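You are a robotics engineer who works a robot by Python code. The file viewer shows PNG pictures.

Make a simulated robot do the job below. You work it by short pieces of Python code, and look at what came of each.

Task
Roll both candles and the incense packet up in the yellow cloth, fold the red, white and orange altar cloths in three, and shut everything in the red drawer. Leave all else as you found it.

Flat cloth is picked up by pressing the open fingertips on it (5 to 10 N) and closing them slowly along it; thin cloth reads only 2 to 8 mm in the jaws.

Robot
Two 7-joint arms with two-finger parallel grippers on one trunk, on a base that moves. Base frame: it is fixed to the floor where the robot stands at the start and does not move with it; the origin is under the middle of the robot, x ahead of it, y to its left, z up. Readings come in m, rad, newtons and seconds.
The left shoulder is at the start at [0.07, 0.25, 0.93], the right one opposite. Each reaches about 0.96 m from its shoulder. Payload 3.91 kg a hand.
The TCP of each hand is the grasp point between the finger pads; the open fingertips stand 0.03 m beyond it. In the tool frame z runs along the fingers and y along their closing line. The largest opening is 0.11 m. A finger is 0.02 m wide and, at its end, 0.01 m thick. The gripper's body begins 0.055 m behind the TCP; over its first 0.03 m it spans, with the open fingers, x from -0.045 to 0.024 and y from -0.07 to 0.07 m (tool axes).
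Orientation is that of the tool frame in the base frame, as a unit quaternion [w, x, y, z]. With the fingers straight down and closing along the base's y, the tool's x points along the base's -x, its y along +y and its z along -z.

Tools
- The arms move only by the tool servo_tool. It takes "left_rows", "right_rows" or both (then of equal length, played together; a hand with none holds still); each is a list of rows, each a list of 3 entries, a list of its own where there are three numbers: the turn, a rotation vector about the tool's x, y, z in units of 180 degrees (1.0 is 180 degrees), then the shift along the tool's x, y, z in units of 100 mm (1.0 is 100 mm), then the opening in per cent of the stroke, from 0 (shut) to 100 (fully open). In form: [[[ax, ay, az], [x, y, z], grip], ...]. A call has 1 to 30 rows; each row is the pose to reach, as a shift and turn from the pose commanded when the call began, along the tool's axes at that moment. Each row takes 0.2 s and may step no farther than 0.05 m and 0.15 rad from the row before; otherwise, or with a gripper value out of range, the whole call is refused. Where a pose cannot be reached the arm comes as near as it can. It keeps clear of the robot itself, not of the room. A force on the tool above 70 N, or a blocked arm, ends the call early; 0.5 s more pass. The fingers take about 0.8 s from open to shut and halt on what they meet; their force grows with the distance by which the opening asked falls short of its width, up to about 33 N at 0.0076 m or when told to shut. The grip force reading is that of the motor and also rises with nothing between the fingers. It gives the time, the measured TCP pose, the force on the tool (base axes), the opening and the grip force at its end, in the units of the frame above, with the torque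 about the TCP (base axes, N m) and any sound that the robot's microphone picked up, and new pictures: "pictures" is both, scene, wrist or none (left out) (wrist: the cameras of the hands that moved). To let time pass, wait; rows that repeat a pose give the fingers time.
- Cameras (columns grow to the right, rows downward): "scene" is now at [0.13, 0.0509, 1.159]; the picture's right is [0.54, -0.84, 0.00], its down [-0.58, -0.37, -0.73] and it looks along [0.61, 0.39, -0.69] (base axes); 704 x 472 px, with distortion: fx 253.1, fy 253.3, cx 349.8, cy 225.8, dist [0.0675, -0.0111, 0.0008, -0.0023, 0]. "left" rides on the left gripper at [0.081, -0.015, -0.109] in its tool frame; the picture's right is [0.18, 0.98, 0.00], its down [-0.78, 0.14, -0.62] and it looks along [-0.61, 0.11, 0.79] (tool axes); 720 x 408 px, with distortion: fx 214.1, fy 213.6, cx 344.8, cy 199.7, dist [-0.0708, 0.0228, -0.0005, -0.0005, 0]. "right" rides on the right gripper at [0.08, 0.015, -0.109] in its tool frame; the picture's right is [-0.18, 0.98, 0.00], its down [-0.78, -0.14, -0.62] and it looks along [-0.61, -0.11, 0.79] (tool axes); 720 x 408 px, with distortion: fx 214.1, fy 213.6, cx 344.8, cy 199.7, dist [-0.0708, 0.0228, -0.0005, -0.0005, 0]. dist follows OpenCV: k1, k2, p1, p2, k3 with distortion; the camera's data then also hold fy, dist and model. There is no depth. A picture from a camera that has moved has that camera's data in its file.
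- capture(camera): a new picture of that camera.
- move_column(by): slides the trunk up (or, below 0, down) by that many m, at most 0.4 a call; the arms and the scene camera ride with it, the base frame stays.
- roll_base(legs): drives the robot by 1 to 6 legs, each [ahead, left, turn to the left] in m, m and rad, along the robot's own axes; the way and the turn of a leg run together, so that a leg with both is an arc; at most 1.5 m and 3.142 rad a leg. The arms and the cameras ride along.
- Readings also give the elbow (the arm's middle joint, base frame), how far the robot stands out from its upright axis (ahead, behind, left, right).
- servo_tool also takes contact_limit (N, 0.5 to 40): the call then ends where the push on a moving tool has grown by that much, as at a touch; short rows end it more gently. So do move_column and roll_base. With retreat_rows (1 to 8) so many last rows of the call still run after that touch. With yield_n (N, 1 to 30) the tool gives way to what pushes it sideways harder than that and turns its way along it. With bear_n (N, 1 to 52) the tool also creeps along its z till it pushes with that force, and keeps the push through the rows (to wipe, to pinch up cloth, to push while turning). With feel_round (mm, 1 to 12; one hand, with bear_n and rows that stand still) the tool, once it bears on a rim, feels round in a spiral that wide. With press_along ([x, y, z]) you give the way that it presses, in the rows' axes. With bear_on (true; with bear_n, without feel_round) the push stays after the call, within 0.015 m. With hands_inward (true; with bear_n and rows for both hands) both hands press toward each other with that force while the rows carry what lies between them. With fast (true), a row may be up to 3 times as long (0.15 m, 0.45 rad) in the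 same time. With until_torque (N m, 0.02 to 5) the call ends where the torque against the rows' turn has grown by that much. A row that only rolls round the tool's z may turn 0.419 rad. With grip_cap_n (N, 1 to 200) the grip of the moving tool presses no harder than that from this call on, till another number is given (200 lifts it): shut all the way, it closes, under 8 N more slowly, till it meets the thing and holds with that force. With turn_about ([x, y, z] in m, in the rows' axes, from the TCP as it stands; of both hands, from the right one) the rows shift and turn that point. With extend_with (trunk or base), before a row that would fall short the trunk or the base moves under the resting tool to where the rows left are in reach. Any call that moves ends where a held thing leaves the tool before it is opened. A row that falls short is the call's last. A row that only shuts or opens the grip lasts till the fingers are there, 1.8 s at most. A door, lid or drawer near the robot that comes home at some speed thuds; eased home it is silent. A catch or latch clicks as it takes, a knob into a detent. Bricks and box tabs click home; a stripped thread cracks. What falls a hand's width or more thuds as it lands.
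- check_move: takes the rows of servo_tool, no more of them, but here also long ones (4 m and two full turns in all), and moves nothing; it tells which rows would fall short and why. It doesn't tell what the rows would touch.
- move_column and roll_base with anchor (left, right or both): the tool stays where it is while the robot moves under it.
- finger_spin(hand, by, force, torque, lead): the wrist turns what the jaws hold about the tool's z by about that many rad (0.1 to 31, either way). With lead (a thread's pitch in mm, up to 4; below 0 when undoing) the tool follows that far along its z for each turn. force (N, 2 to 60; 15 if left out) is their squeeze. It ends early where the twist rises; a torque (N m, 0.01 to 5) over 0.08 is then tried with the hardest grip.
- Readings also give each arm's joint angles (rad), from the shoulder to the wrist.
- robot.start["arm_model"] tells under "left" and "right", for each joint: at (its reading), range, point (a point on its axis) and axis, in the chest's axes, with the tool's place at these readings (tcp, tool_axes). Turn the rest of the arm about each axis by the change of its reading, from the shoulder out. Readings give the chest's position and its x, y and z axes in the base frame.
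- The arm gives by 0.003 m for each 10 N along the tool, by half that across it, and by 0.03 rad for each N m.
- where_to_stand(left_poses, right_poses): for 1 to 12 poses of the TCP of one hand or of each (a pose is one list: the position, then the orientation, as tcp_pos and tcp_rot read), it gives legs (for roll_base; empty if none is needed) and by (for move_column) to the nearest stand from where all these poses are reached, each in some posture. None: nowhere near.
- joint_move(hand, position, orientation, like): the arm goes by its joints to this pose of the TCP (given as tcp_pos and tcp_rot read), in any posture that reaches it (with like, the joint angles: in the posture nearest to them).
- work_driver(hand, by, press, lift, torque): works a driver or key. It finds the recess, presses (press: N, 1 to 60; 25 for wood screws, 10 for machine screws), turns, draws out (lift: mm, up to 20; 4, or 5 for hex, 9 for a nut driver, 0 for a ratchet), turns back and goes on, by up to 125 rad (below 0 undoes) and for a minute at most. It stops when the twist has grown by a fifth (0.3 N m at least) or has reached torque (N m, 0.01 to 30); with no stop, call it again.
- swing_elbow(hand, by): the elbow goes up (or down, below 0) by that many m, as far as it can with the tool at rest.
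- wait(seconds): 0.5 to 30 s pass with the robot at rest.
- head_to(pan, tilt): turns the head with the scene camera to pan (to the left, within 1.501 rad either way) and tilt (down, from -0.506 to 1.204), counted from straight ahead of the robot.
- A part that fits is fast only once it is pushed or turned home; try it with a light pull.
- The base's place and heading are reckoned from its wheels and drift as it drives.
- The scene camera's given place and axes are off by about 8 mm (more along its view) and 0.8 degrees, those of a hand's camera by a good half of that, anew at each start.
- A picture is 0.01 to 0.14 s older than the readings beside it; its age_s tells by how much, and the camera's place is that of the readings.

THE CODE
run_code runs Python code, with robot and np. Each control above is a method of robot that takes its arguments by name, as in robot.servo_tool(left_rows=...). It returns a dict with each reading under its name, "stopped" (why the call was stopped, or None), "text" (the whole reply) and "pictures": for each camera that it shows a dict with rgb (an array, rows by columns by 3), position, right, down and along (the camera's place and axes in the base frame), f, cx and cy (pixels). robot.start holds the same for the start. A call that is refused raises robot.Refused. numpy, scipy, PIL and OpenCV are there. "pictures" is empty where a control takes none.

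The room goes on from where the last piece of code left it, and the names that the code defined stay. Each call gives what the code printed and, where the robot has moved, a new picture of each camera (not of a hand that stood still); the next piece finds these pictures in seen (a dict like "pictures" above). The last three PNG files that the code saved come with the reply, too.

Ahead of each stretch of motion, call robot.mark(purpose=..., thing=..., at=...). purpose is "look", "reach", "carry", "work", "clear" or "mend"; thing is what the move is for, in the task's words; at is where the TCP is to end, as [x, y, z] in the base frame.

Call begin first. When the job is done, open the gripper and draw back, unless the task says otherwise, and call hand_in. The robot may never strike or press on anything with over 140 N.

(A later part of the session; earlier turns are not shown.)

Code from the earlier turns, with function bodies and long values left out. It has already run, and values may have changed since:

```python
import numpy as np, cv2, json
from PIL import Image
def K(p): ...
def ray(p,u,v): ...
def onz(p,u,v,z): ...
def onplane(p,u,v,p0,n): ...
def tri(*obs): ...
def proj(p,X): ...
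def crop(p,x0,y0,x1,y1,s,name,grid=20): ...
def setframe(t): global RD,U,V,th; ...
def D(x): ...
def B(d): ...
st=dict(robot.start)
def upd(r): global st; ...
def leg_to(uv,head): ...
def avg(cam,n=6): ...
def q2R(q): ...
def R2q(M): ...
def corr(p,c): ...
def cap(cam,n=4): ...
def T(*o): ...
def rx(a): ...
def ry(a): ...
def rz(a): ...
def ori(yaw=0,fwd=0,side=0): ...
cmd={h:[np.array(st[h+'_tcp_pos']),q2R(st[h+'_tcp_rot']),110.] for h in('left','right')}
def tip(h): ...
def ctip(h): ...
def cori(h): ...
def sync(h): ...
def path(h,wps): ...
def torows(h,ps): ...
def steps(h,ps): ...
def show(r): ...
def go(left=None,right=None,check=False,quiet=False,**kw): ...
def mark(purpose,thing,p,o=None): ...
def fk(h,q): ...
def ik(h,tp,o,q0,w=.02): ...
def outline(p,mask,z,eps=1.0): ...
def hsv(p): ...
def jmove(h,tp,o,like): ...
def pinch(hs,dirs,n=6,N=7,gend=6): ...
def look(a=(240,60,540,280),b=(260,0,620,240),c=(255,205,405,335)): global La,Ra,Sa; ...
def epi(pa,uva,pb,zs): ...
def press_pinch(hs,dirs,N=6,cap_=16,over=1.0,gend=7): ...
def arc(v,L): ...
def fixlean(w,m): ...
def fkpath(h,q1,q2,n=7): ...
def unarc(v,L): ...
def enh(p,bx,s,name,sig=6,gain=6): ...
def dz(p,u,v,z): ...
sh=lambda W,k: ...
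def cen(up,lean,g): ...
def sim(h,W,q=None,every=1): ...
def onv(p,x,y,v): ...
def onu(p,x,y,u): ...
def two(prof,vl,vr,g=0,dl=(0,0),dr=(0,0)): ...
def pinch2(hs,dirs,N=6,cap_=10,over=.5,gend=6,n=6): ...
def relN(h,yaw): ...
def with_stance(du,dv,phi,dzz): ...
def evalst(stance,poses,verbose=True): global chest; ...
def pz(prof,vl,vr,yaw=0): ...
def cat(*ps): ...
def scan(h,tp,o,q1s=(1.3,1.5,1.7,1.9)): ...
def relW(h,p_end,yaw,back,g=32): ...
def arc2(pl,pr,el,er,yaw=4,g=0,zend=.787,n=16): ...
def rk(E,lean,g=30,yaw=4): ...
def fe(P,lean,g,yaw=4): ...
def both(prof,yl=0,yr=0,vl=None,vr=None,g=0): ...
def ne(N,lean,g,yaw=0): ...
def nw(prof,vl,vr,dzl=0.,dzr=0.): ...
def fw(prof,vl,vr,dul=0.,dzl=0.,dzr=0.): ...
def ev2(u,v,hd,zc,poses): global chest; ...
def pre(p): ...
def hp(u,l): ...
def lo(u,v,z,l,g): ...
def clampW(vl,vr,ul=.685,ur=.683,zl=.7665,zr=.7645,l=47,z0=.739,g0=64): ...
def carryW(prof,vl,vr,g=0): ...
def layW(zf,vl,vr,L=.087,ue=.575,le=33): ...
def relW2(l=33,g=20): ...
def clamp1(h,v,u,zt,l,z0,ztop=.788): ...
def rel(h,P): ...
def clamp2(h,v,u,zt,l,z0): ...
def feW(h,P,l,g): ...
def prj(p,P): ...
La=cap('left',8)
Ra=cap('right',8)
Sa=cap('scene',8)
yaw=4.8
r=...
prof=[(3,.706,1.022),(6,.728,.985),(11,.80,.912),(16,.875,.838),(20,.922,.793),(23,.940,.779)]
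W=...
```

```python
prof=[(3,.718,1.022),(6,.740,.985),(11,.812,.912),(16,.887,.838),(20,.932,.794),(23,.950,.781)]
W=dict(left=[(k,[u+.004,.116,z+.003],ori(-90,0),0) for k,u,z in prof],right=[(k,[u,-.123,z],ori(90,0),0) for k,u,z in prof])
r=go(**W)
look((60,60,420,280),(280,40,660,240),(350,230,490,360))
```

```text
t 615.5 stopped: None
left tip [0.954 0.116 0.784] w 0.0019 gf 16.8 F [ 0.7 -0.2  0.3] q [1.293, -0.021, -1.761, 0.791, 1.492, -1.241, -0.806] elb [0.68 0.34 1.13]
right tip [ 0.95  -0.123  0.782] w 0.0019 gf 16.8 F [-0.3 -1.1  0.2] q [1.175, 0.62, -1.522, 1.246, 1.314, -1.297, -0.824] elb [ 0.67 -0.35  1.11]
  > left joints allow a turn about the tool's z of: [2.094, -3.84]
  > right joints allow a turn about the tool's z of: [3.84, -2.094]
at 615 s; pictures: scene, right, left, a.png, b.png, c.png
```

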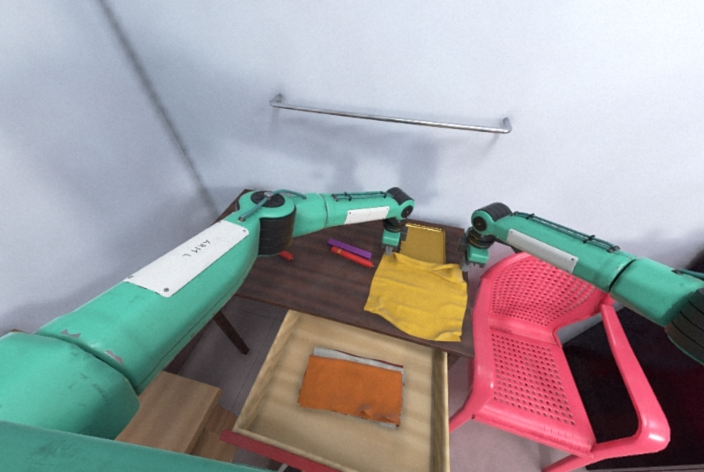

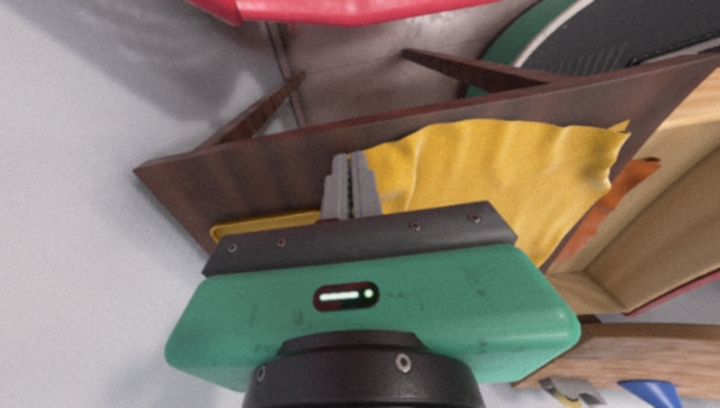

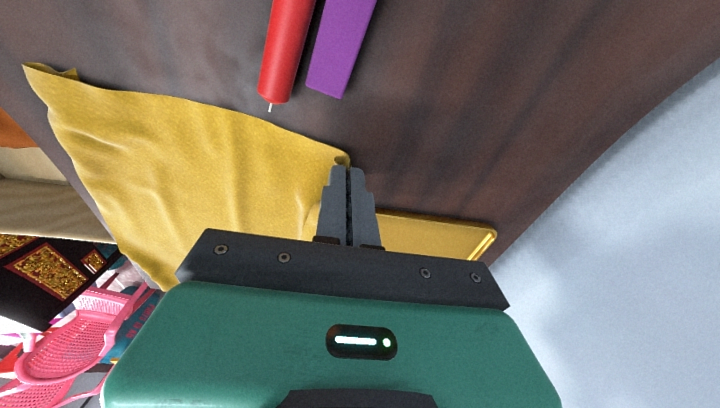

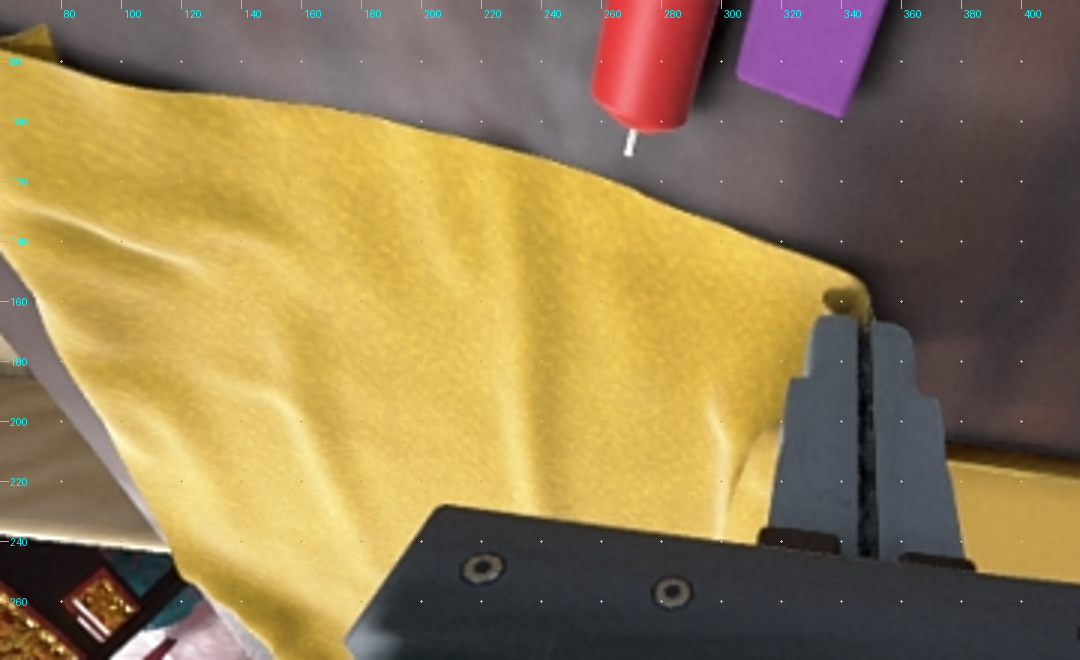

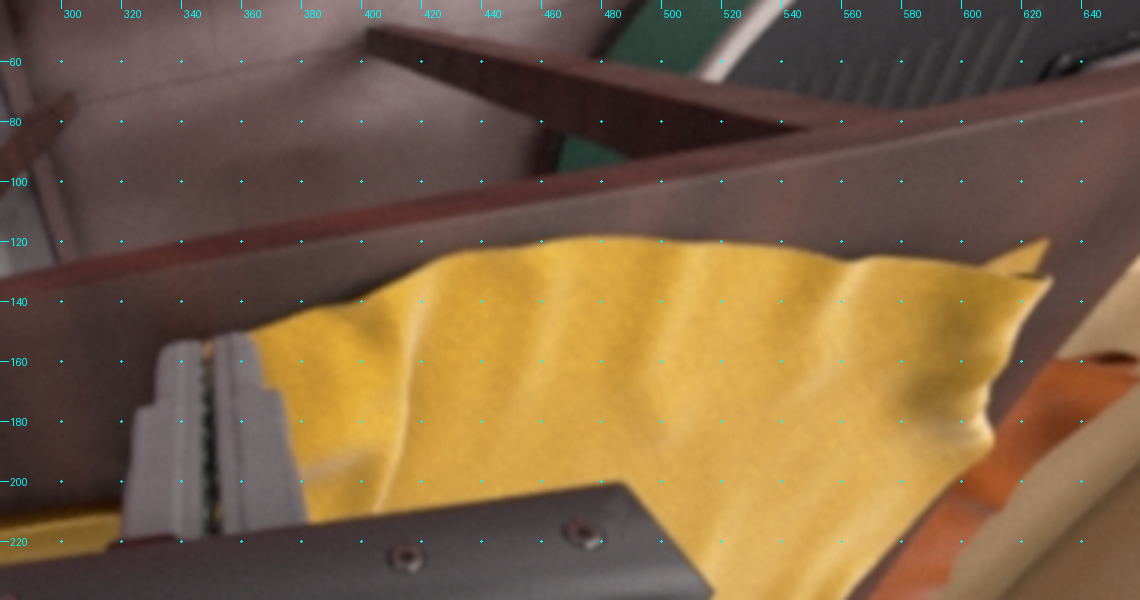

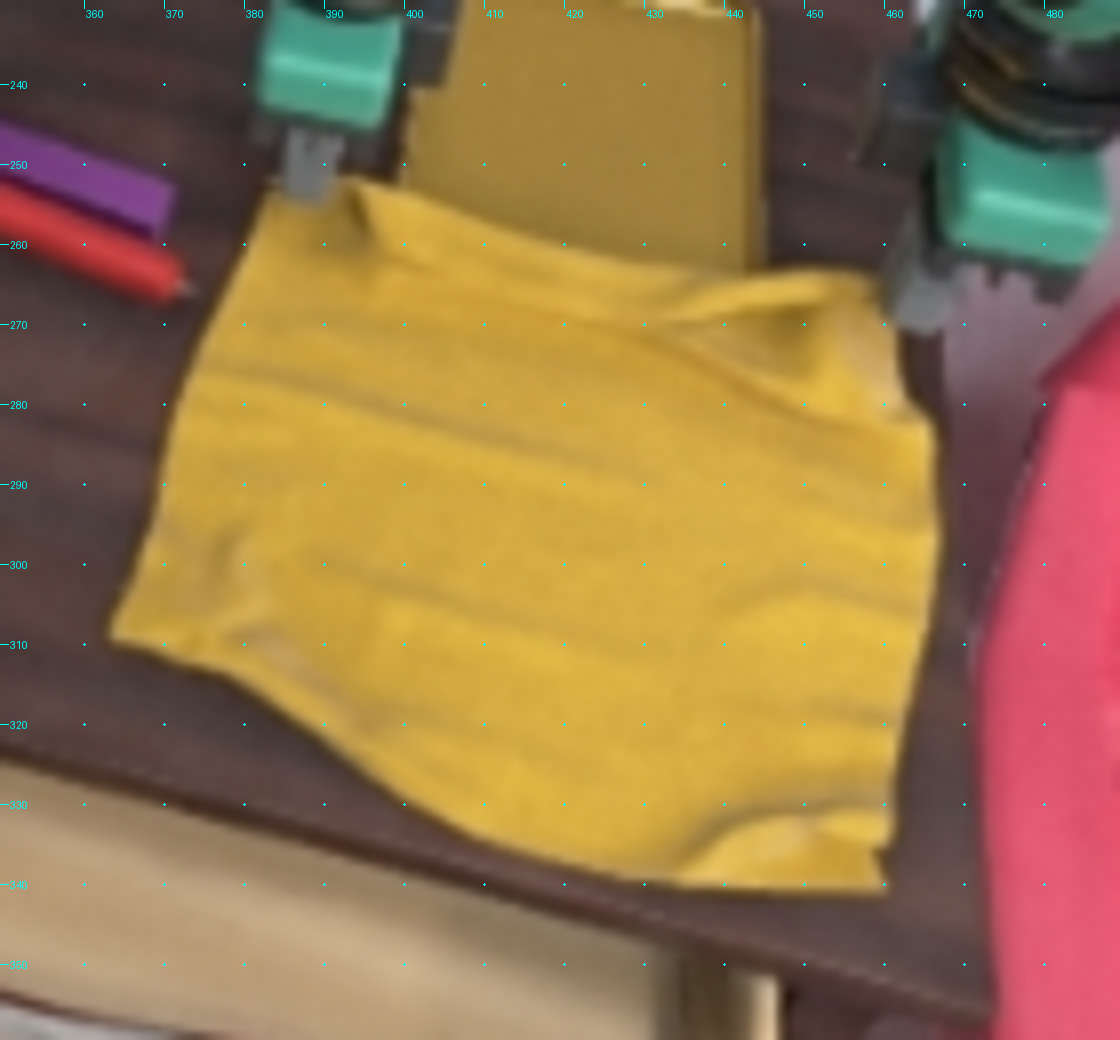

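```python
print([dz(Sa,*p,.763) for p in((363,309),(378,314),(400,329),(420,338),(435,340),(460,341),(466,298),(372,278))])
mark('mend','candles: pick them up again',[.88,.50,.765],ori(-90,0))
W=dict(left=[(3,[.955,.116,.785],ori(-90,0),22),(6,[.955,.125,.825],ori(-90,0),30),(18,[.88,.50,.825],rz(-17)@ori(-90,0),44)],
       right=[(3,[.951,-.123,.783],ori(90,0),22),(6,[.951,-.115,.825],ori(90,0),30),(18,[.903,.235,.825],rz(-12)@ori(90,0),40)])
go(**W,check=True)
r=go(**W)
look((260,40,440,260),(270,40,450,230),(340,225,490,360))
```

```text
[array([0.742, 0.154, 0.763]), array([0.739, 0.11 , 0.763]), array([0.713, 0.045, 0.763]), array([ 0.703, -0.009,  0.763]), array([ 0.709, -0.048,  0.763]), array([ 0.724, -0.111,  0.763]), array([ 0.857, -0.135,  0.763]), array([0.85 , 0.149, 0.763])]
left steps 0.046 0.025
right steps 0.043 0.017
every row is in reach
t 620.7 stopped: None
left tip [0.88  0.499 0.825] w 0.0425 gf 0.2 F [ 0.8 -0.1  0.1] q [1.389, 0.805, -1.785, 1.339, 1.522, -1.197, -1.396] elb [0.56 0.64 1.18]
right tip [0.903 0.234 0.825] w 0.0389 gf 0.0 F [-0.3 -1.   0.3] q [1.239, -0.063, -1.532, 0.923, 1.262, -1.417, -0.274] elb [ 0.71 -0.08  1.11]
  > left joints allow a turn about the tool's z of: [1.571, -4.363]
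  > right joints allow a turn about the tool's z of: [3.316, -2.618]
at 621 s; pictures: scene, right, left, a.png, b.png, c.png
```

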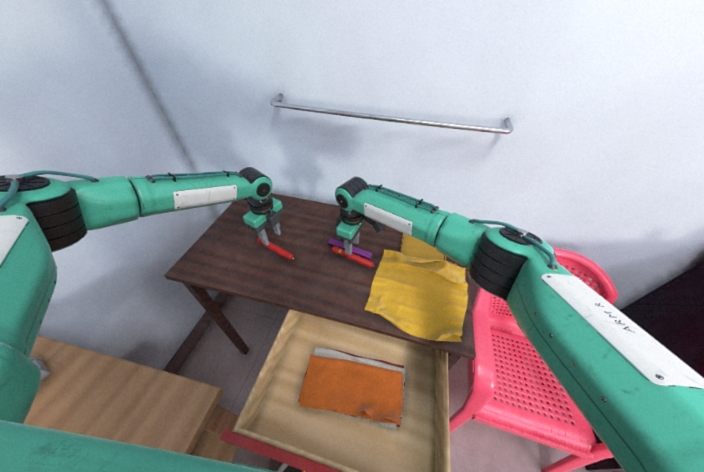

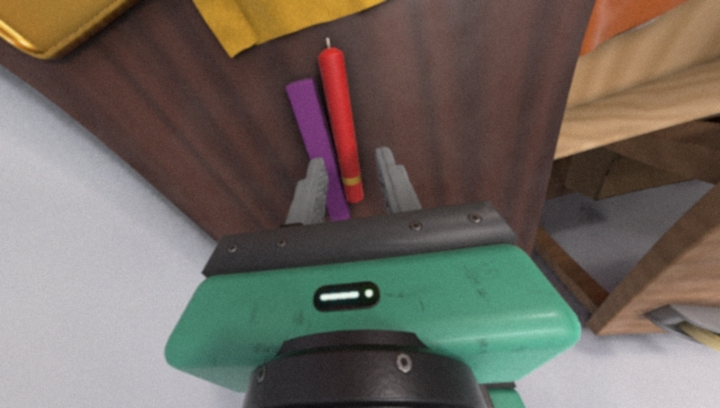

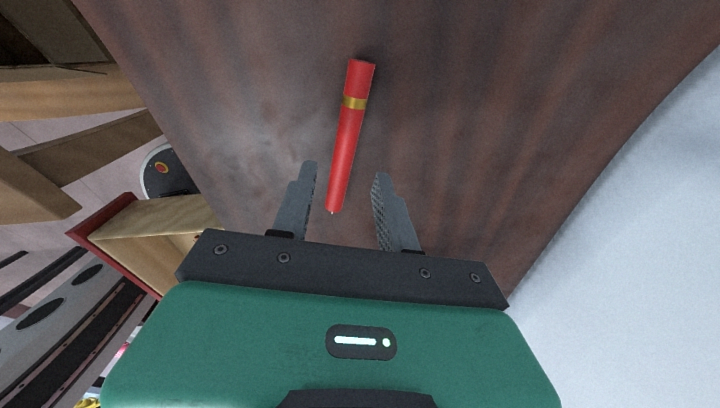

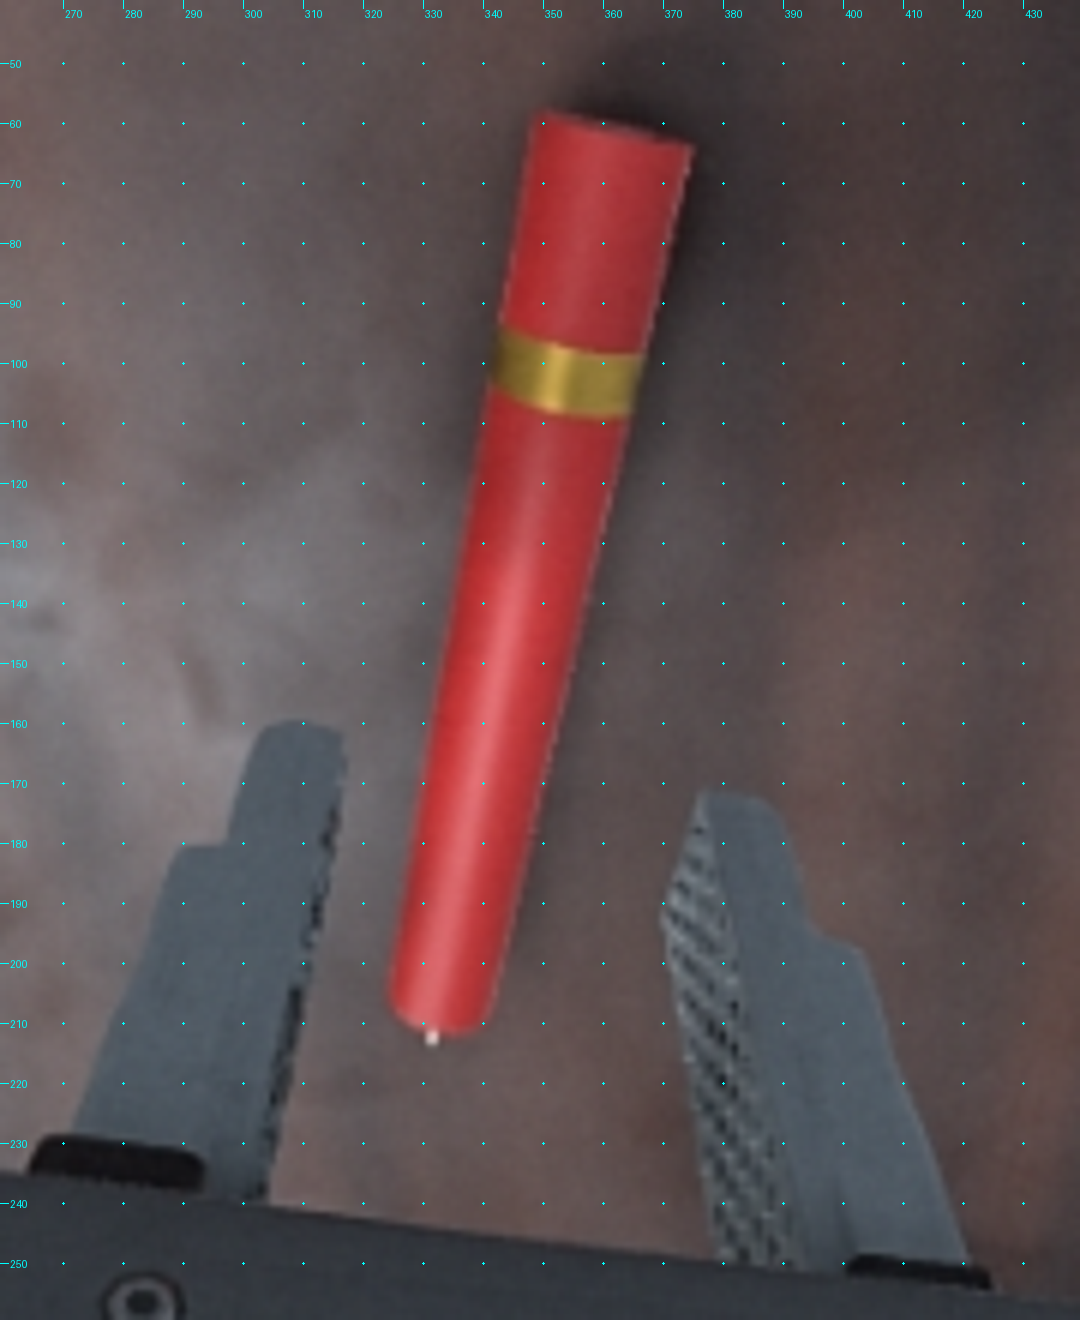

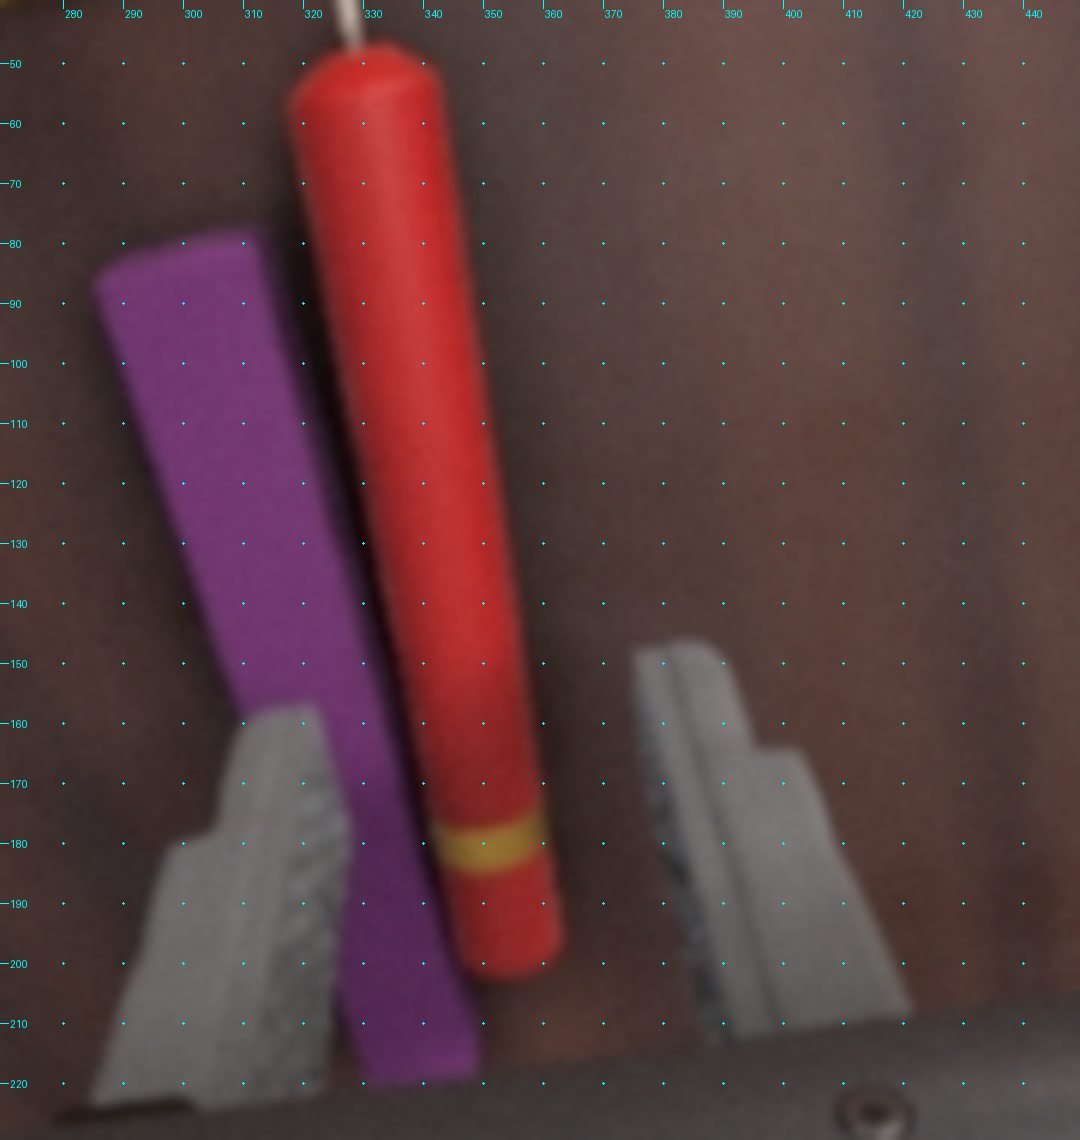

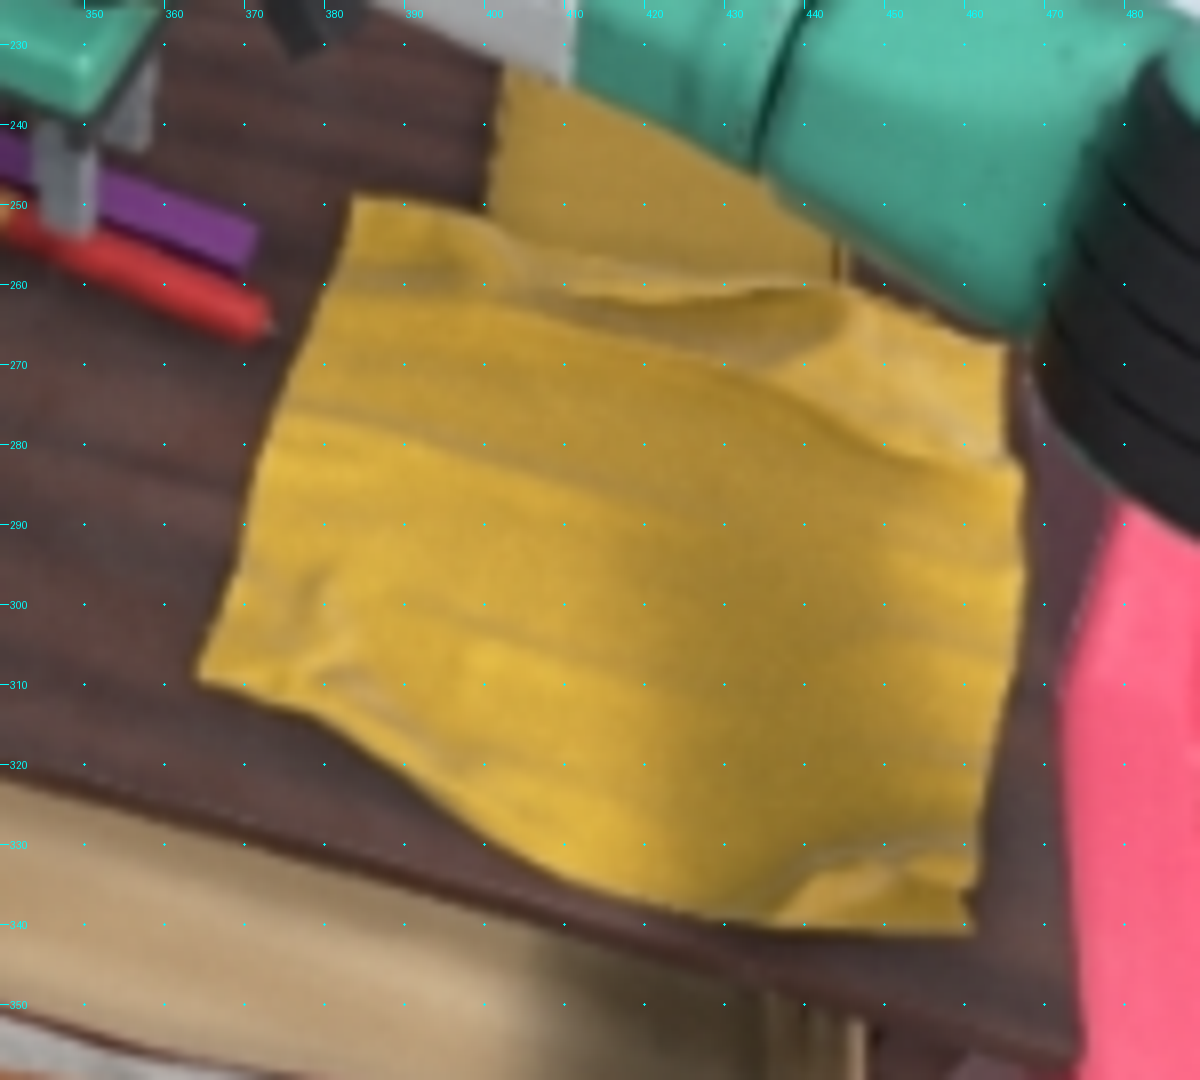

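```python
look((240,0,480,260),(220,0,460,260),(200,120,560,380))
for h in('left','right'):print(h,tip(h),ctip(h),cmd[h][2])
```

```text
left [0.88  0.499 0.825] [0.88  0.5   0.825] 44.0
right [0.903 0.234 0.825] [0.903 0.235 0.825] 40.0
at 621 s; pictures: a.png, b.png, c.png
```

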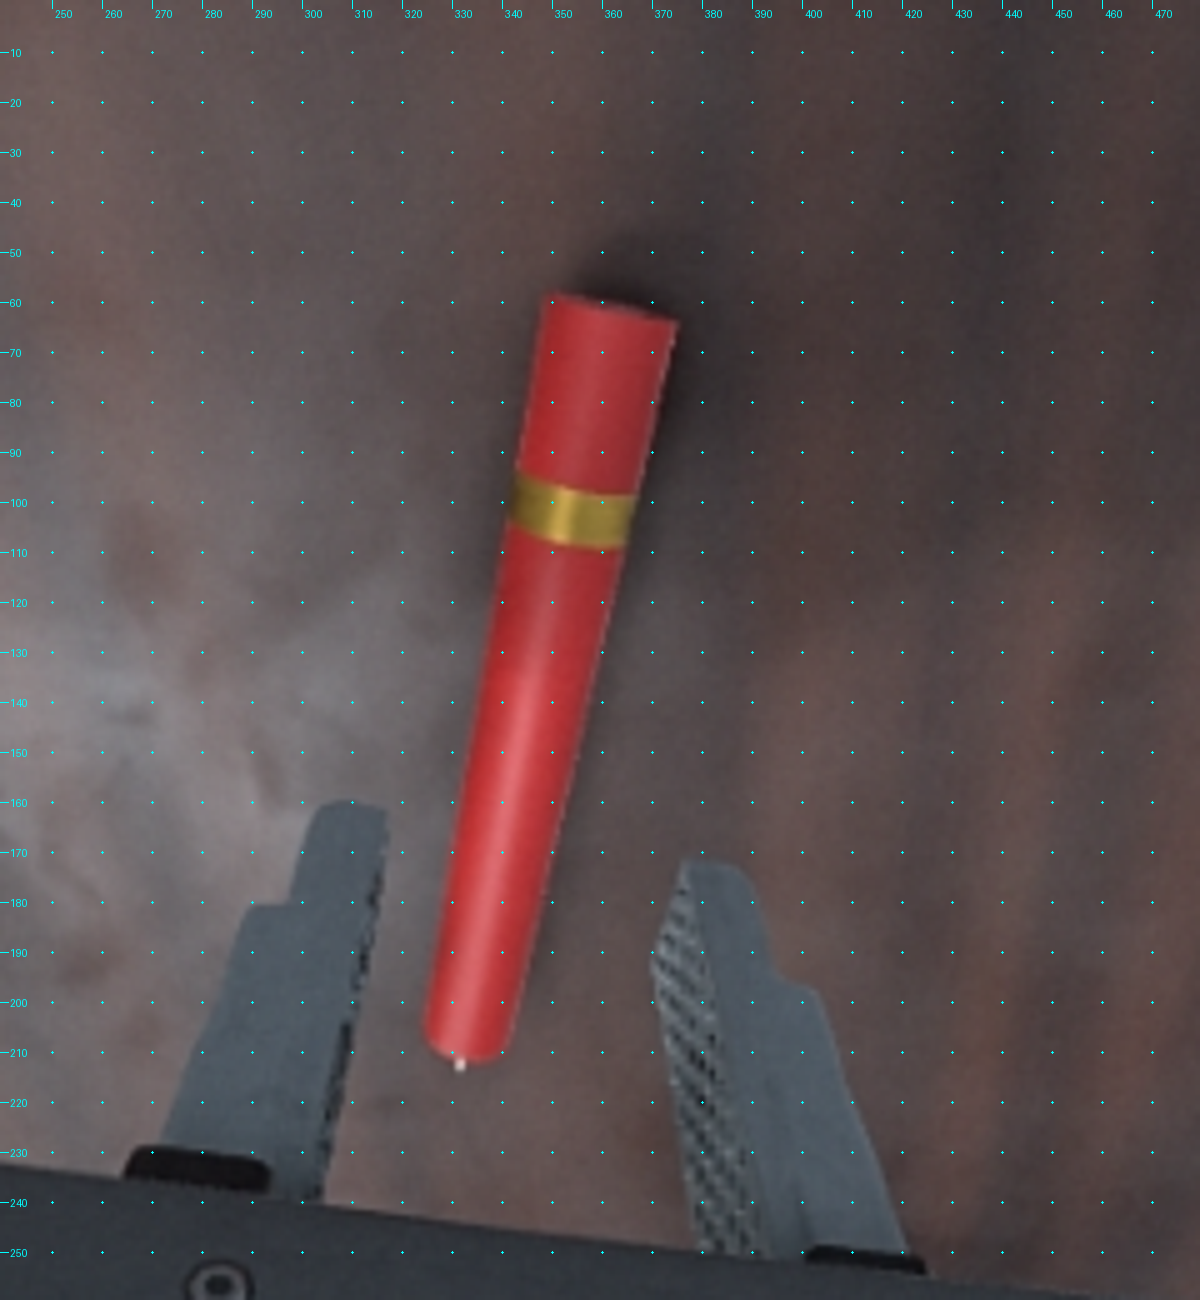

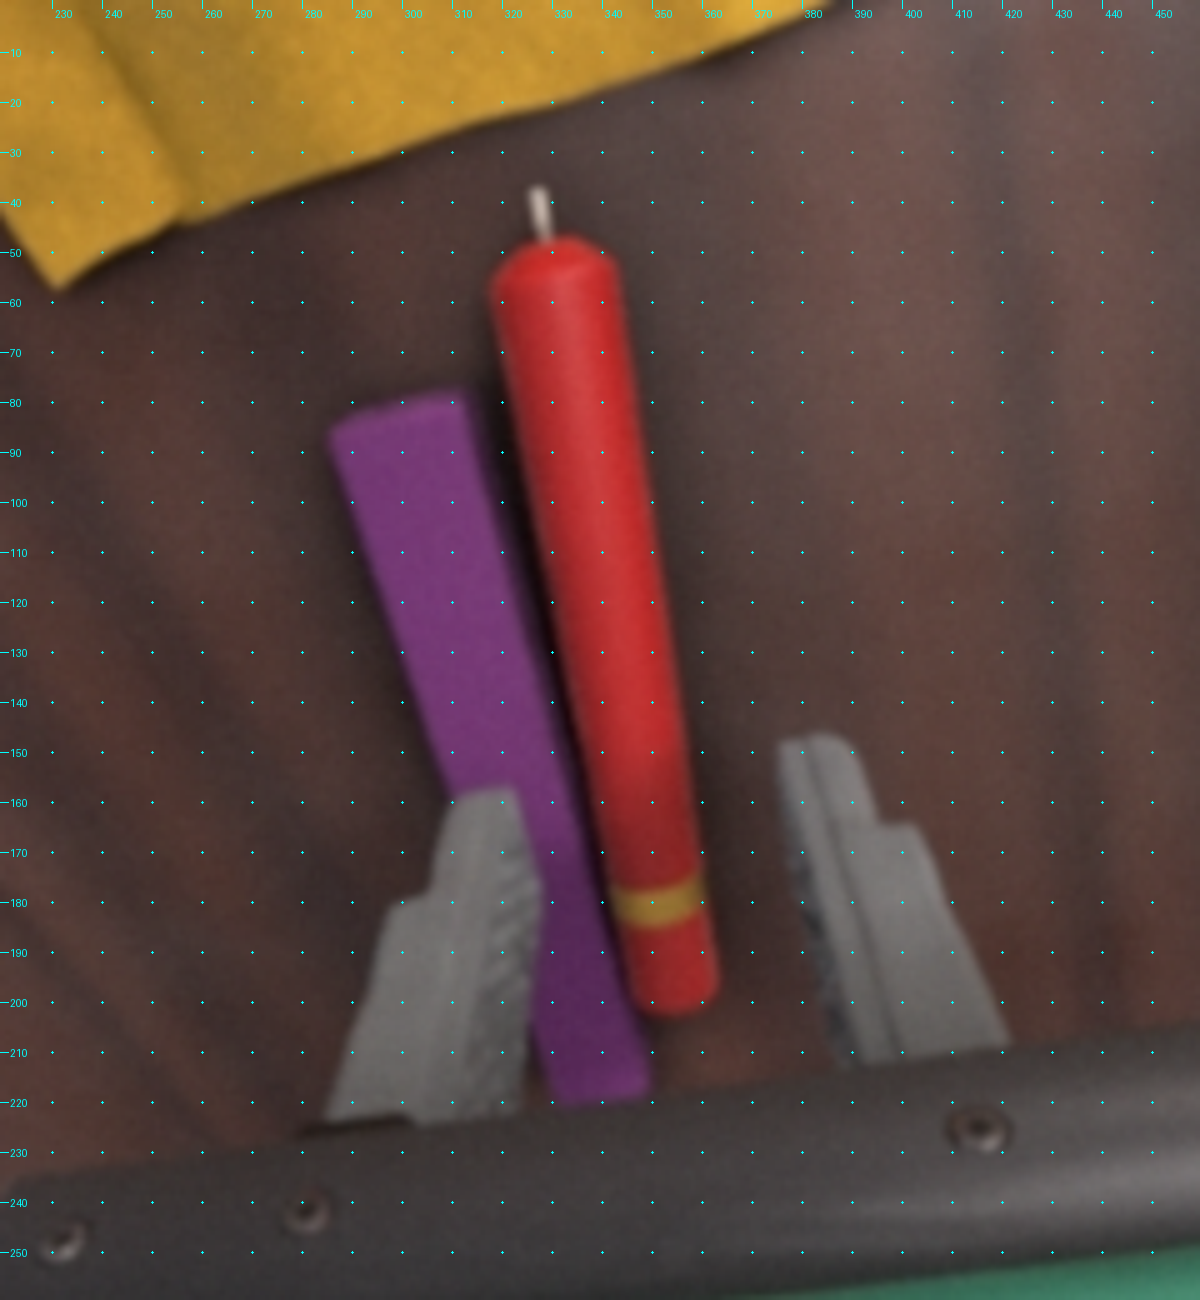

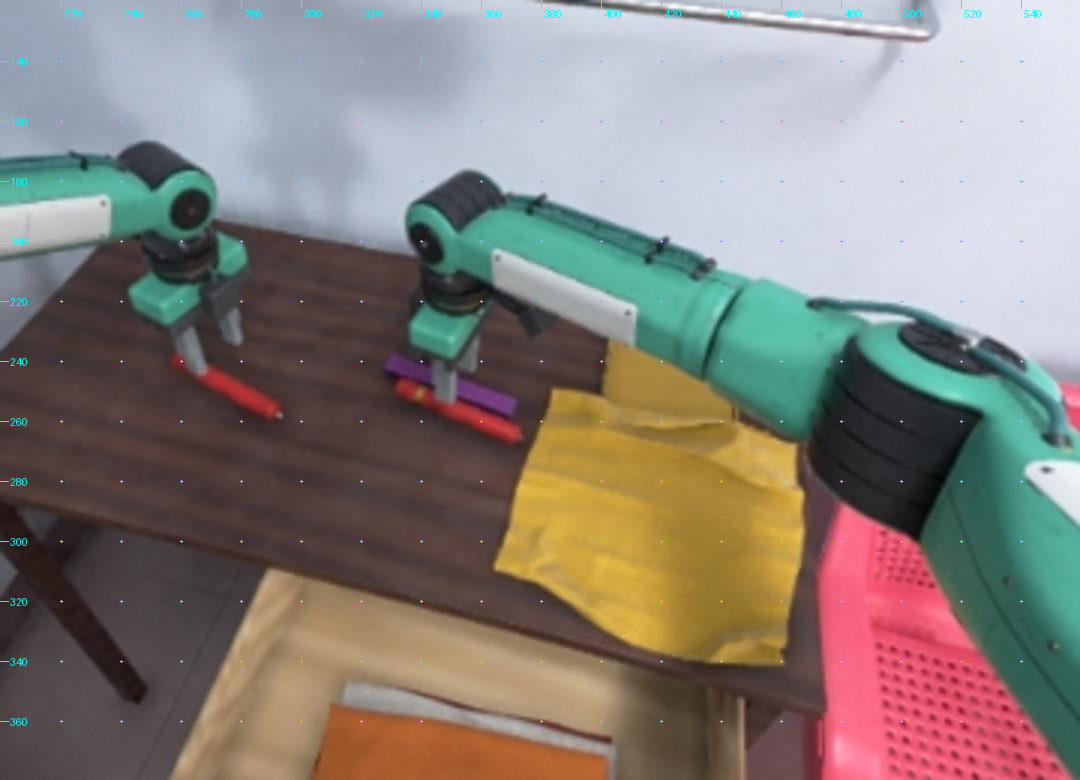

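```python
print('B',dz(La,362,61,.776),dz(La,332,208,.774))
print('A',dz(Ra,330,53,.774),dz(Ra,355,198,.776))
print('P',dz(Ra,286,86,.773),dz(Ra,312,78,.773),dz(Ra,330,220,.773),dz(Ra,348,217,.773))
Rf=cap('right');Image.fromarray(Rf['rgb']).resize((1440,816),Image.BICUBIC).save('a.png')
crop(Sa,350,220,490,360,8,'c.png',10)
for p in[(365,310),(384,250),(461,341),(468,285),(466,268),(420,337),(395,323)]:print(p,dz(Sa,*p,.762))
```

```text
B [0.903 0.567 0.776] [0.858 0.426 0.774]
A [0.891 0.166 0.774] [0.923 0.308 0.776]
P [0.936 0.174 0.773] [0.912 0.177 0.773] [0.967 0.332 0.773] [0.943 0.336 0.773]
(365, 310) [0.741 0.15  0.762]
(384, 250) [0.973 0.132 0.762]
(461, 341) [ 0.725 -0.112  0.762]
(468, 285) [ 0.905 -0.142  0.762]
(466, 268) [ 0.97  -0.14   0.762]
(420, 337) [ 0.706 -0.007  0.762]
(395, 323) [0.726 0.062 0.762]
at 621 s; pictures: a.png, c.png
```

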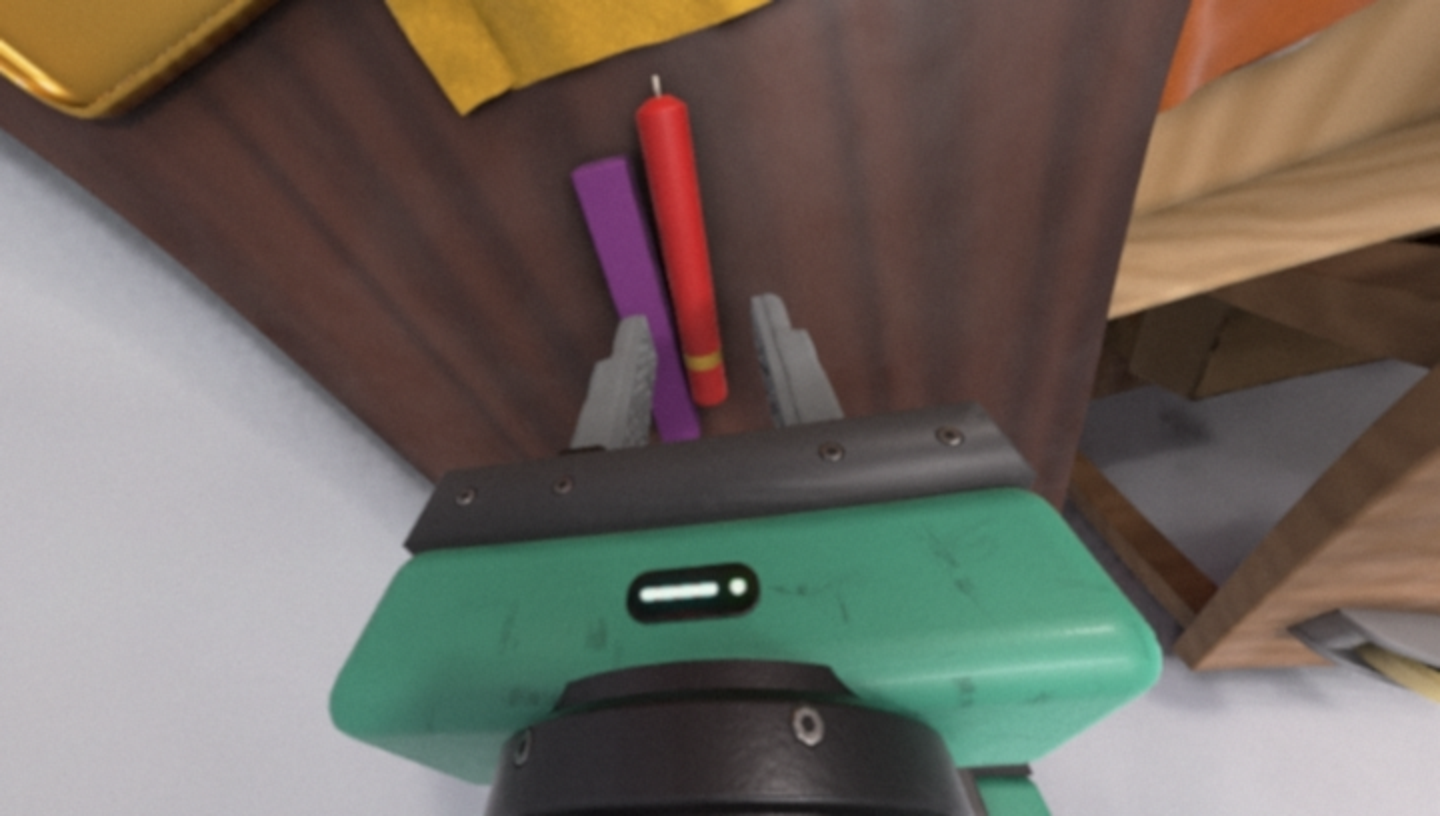

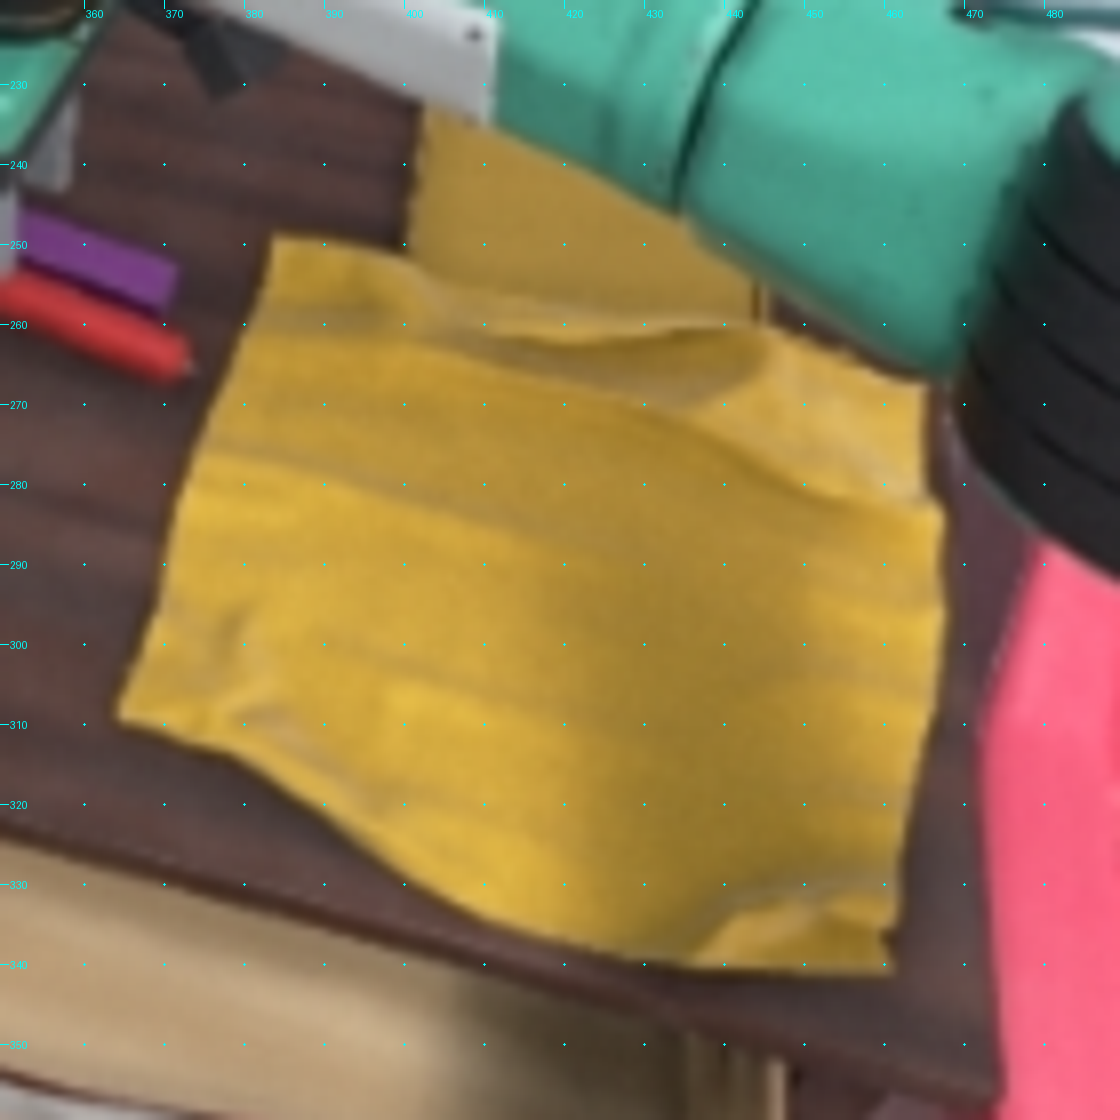

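```python
oL=rz(-17.5)@ori(-90,0);oR=rz(-12.5)@ori(90,0)
print((oL-cori('left')).round(2).max(),(oR-cori('right')).round(2).max())
mark('reach','both candles',(0.890,0.235,0.765),oR)
r=go(left=[(5,(0.878,0.4995,0.768),oL,40),(8,None,None,40),(9,None,None,0)],
     right=[(4,(0.899,0.233,0.778),oR,40),(6,(0.8905,0.235,0.777),None,40),(8,(0.890,0.235,0.765),None,40),(9,None,None,0)],grip_cap_n=16)
look((240,0,480,260),(220,0,460,260),None)
```

```text
0.01 0.01
t 623.6 stopped: None
left tip [0.878 0.5   0.769] w 0.0215 gf 15.0 F [ 0.7 -0.3  0.3] q [1.307, 0.754, -1.808, 1.25, 1.508, -1.11, -1.429] elb [0.57 0.62 1.16]
right tip [0.892 0.234 0.77 ] w 0.0215 gf 14.3 F [ 1.7 -1.  11.1] q [1.168, -0.086, -1.578, 0.864, 1.227, -1.332, -0.271] elb [ 0.7  -0.07  1.08]
  > left joints allow a turn about the tool's z of: [1.571, -4.363]
  > right joints allow a turn about the tool's z of: [3.316, -2.618]
at 624 s; pictures: scene, right, left, a.png, b.png
```

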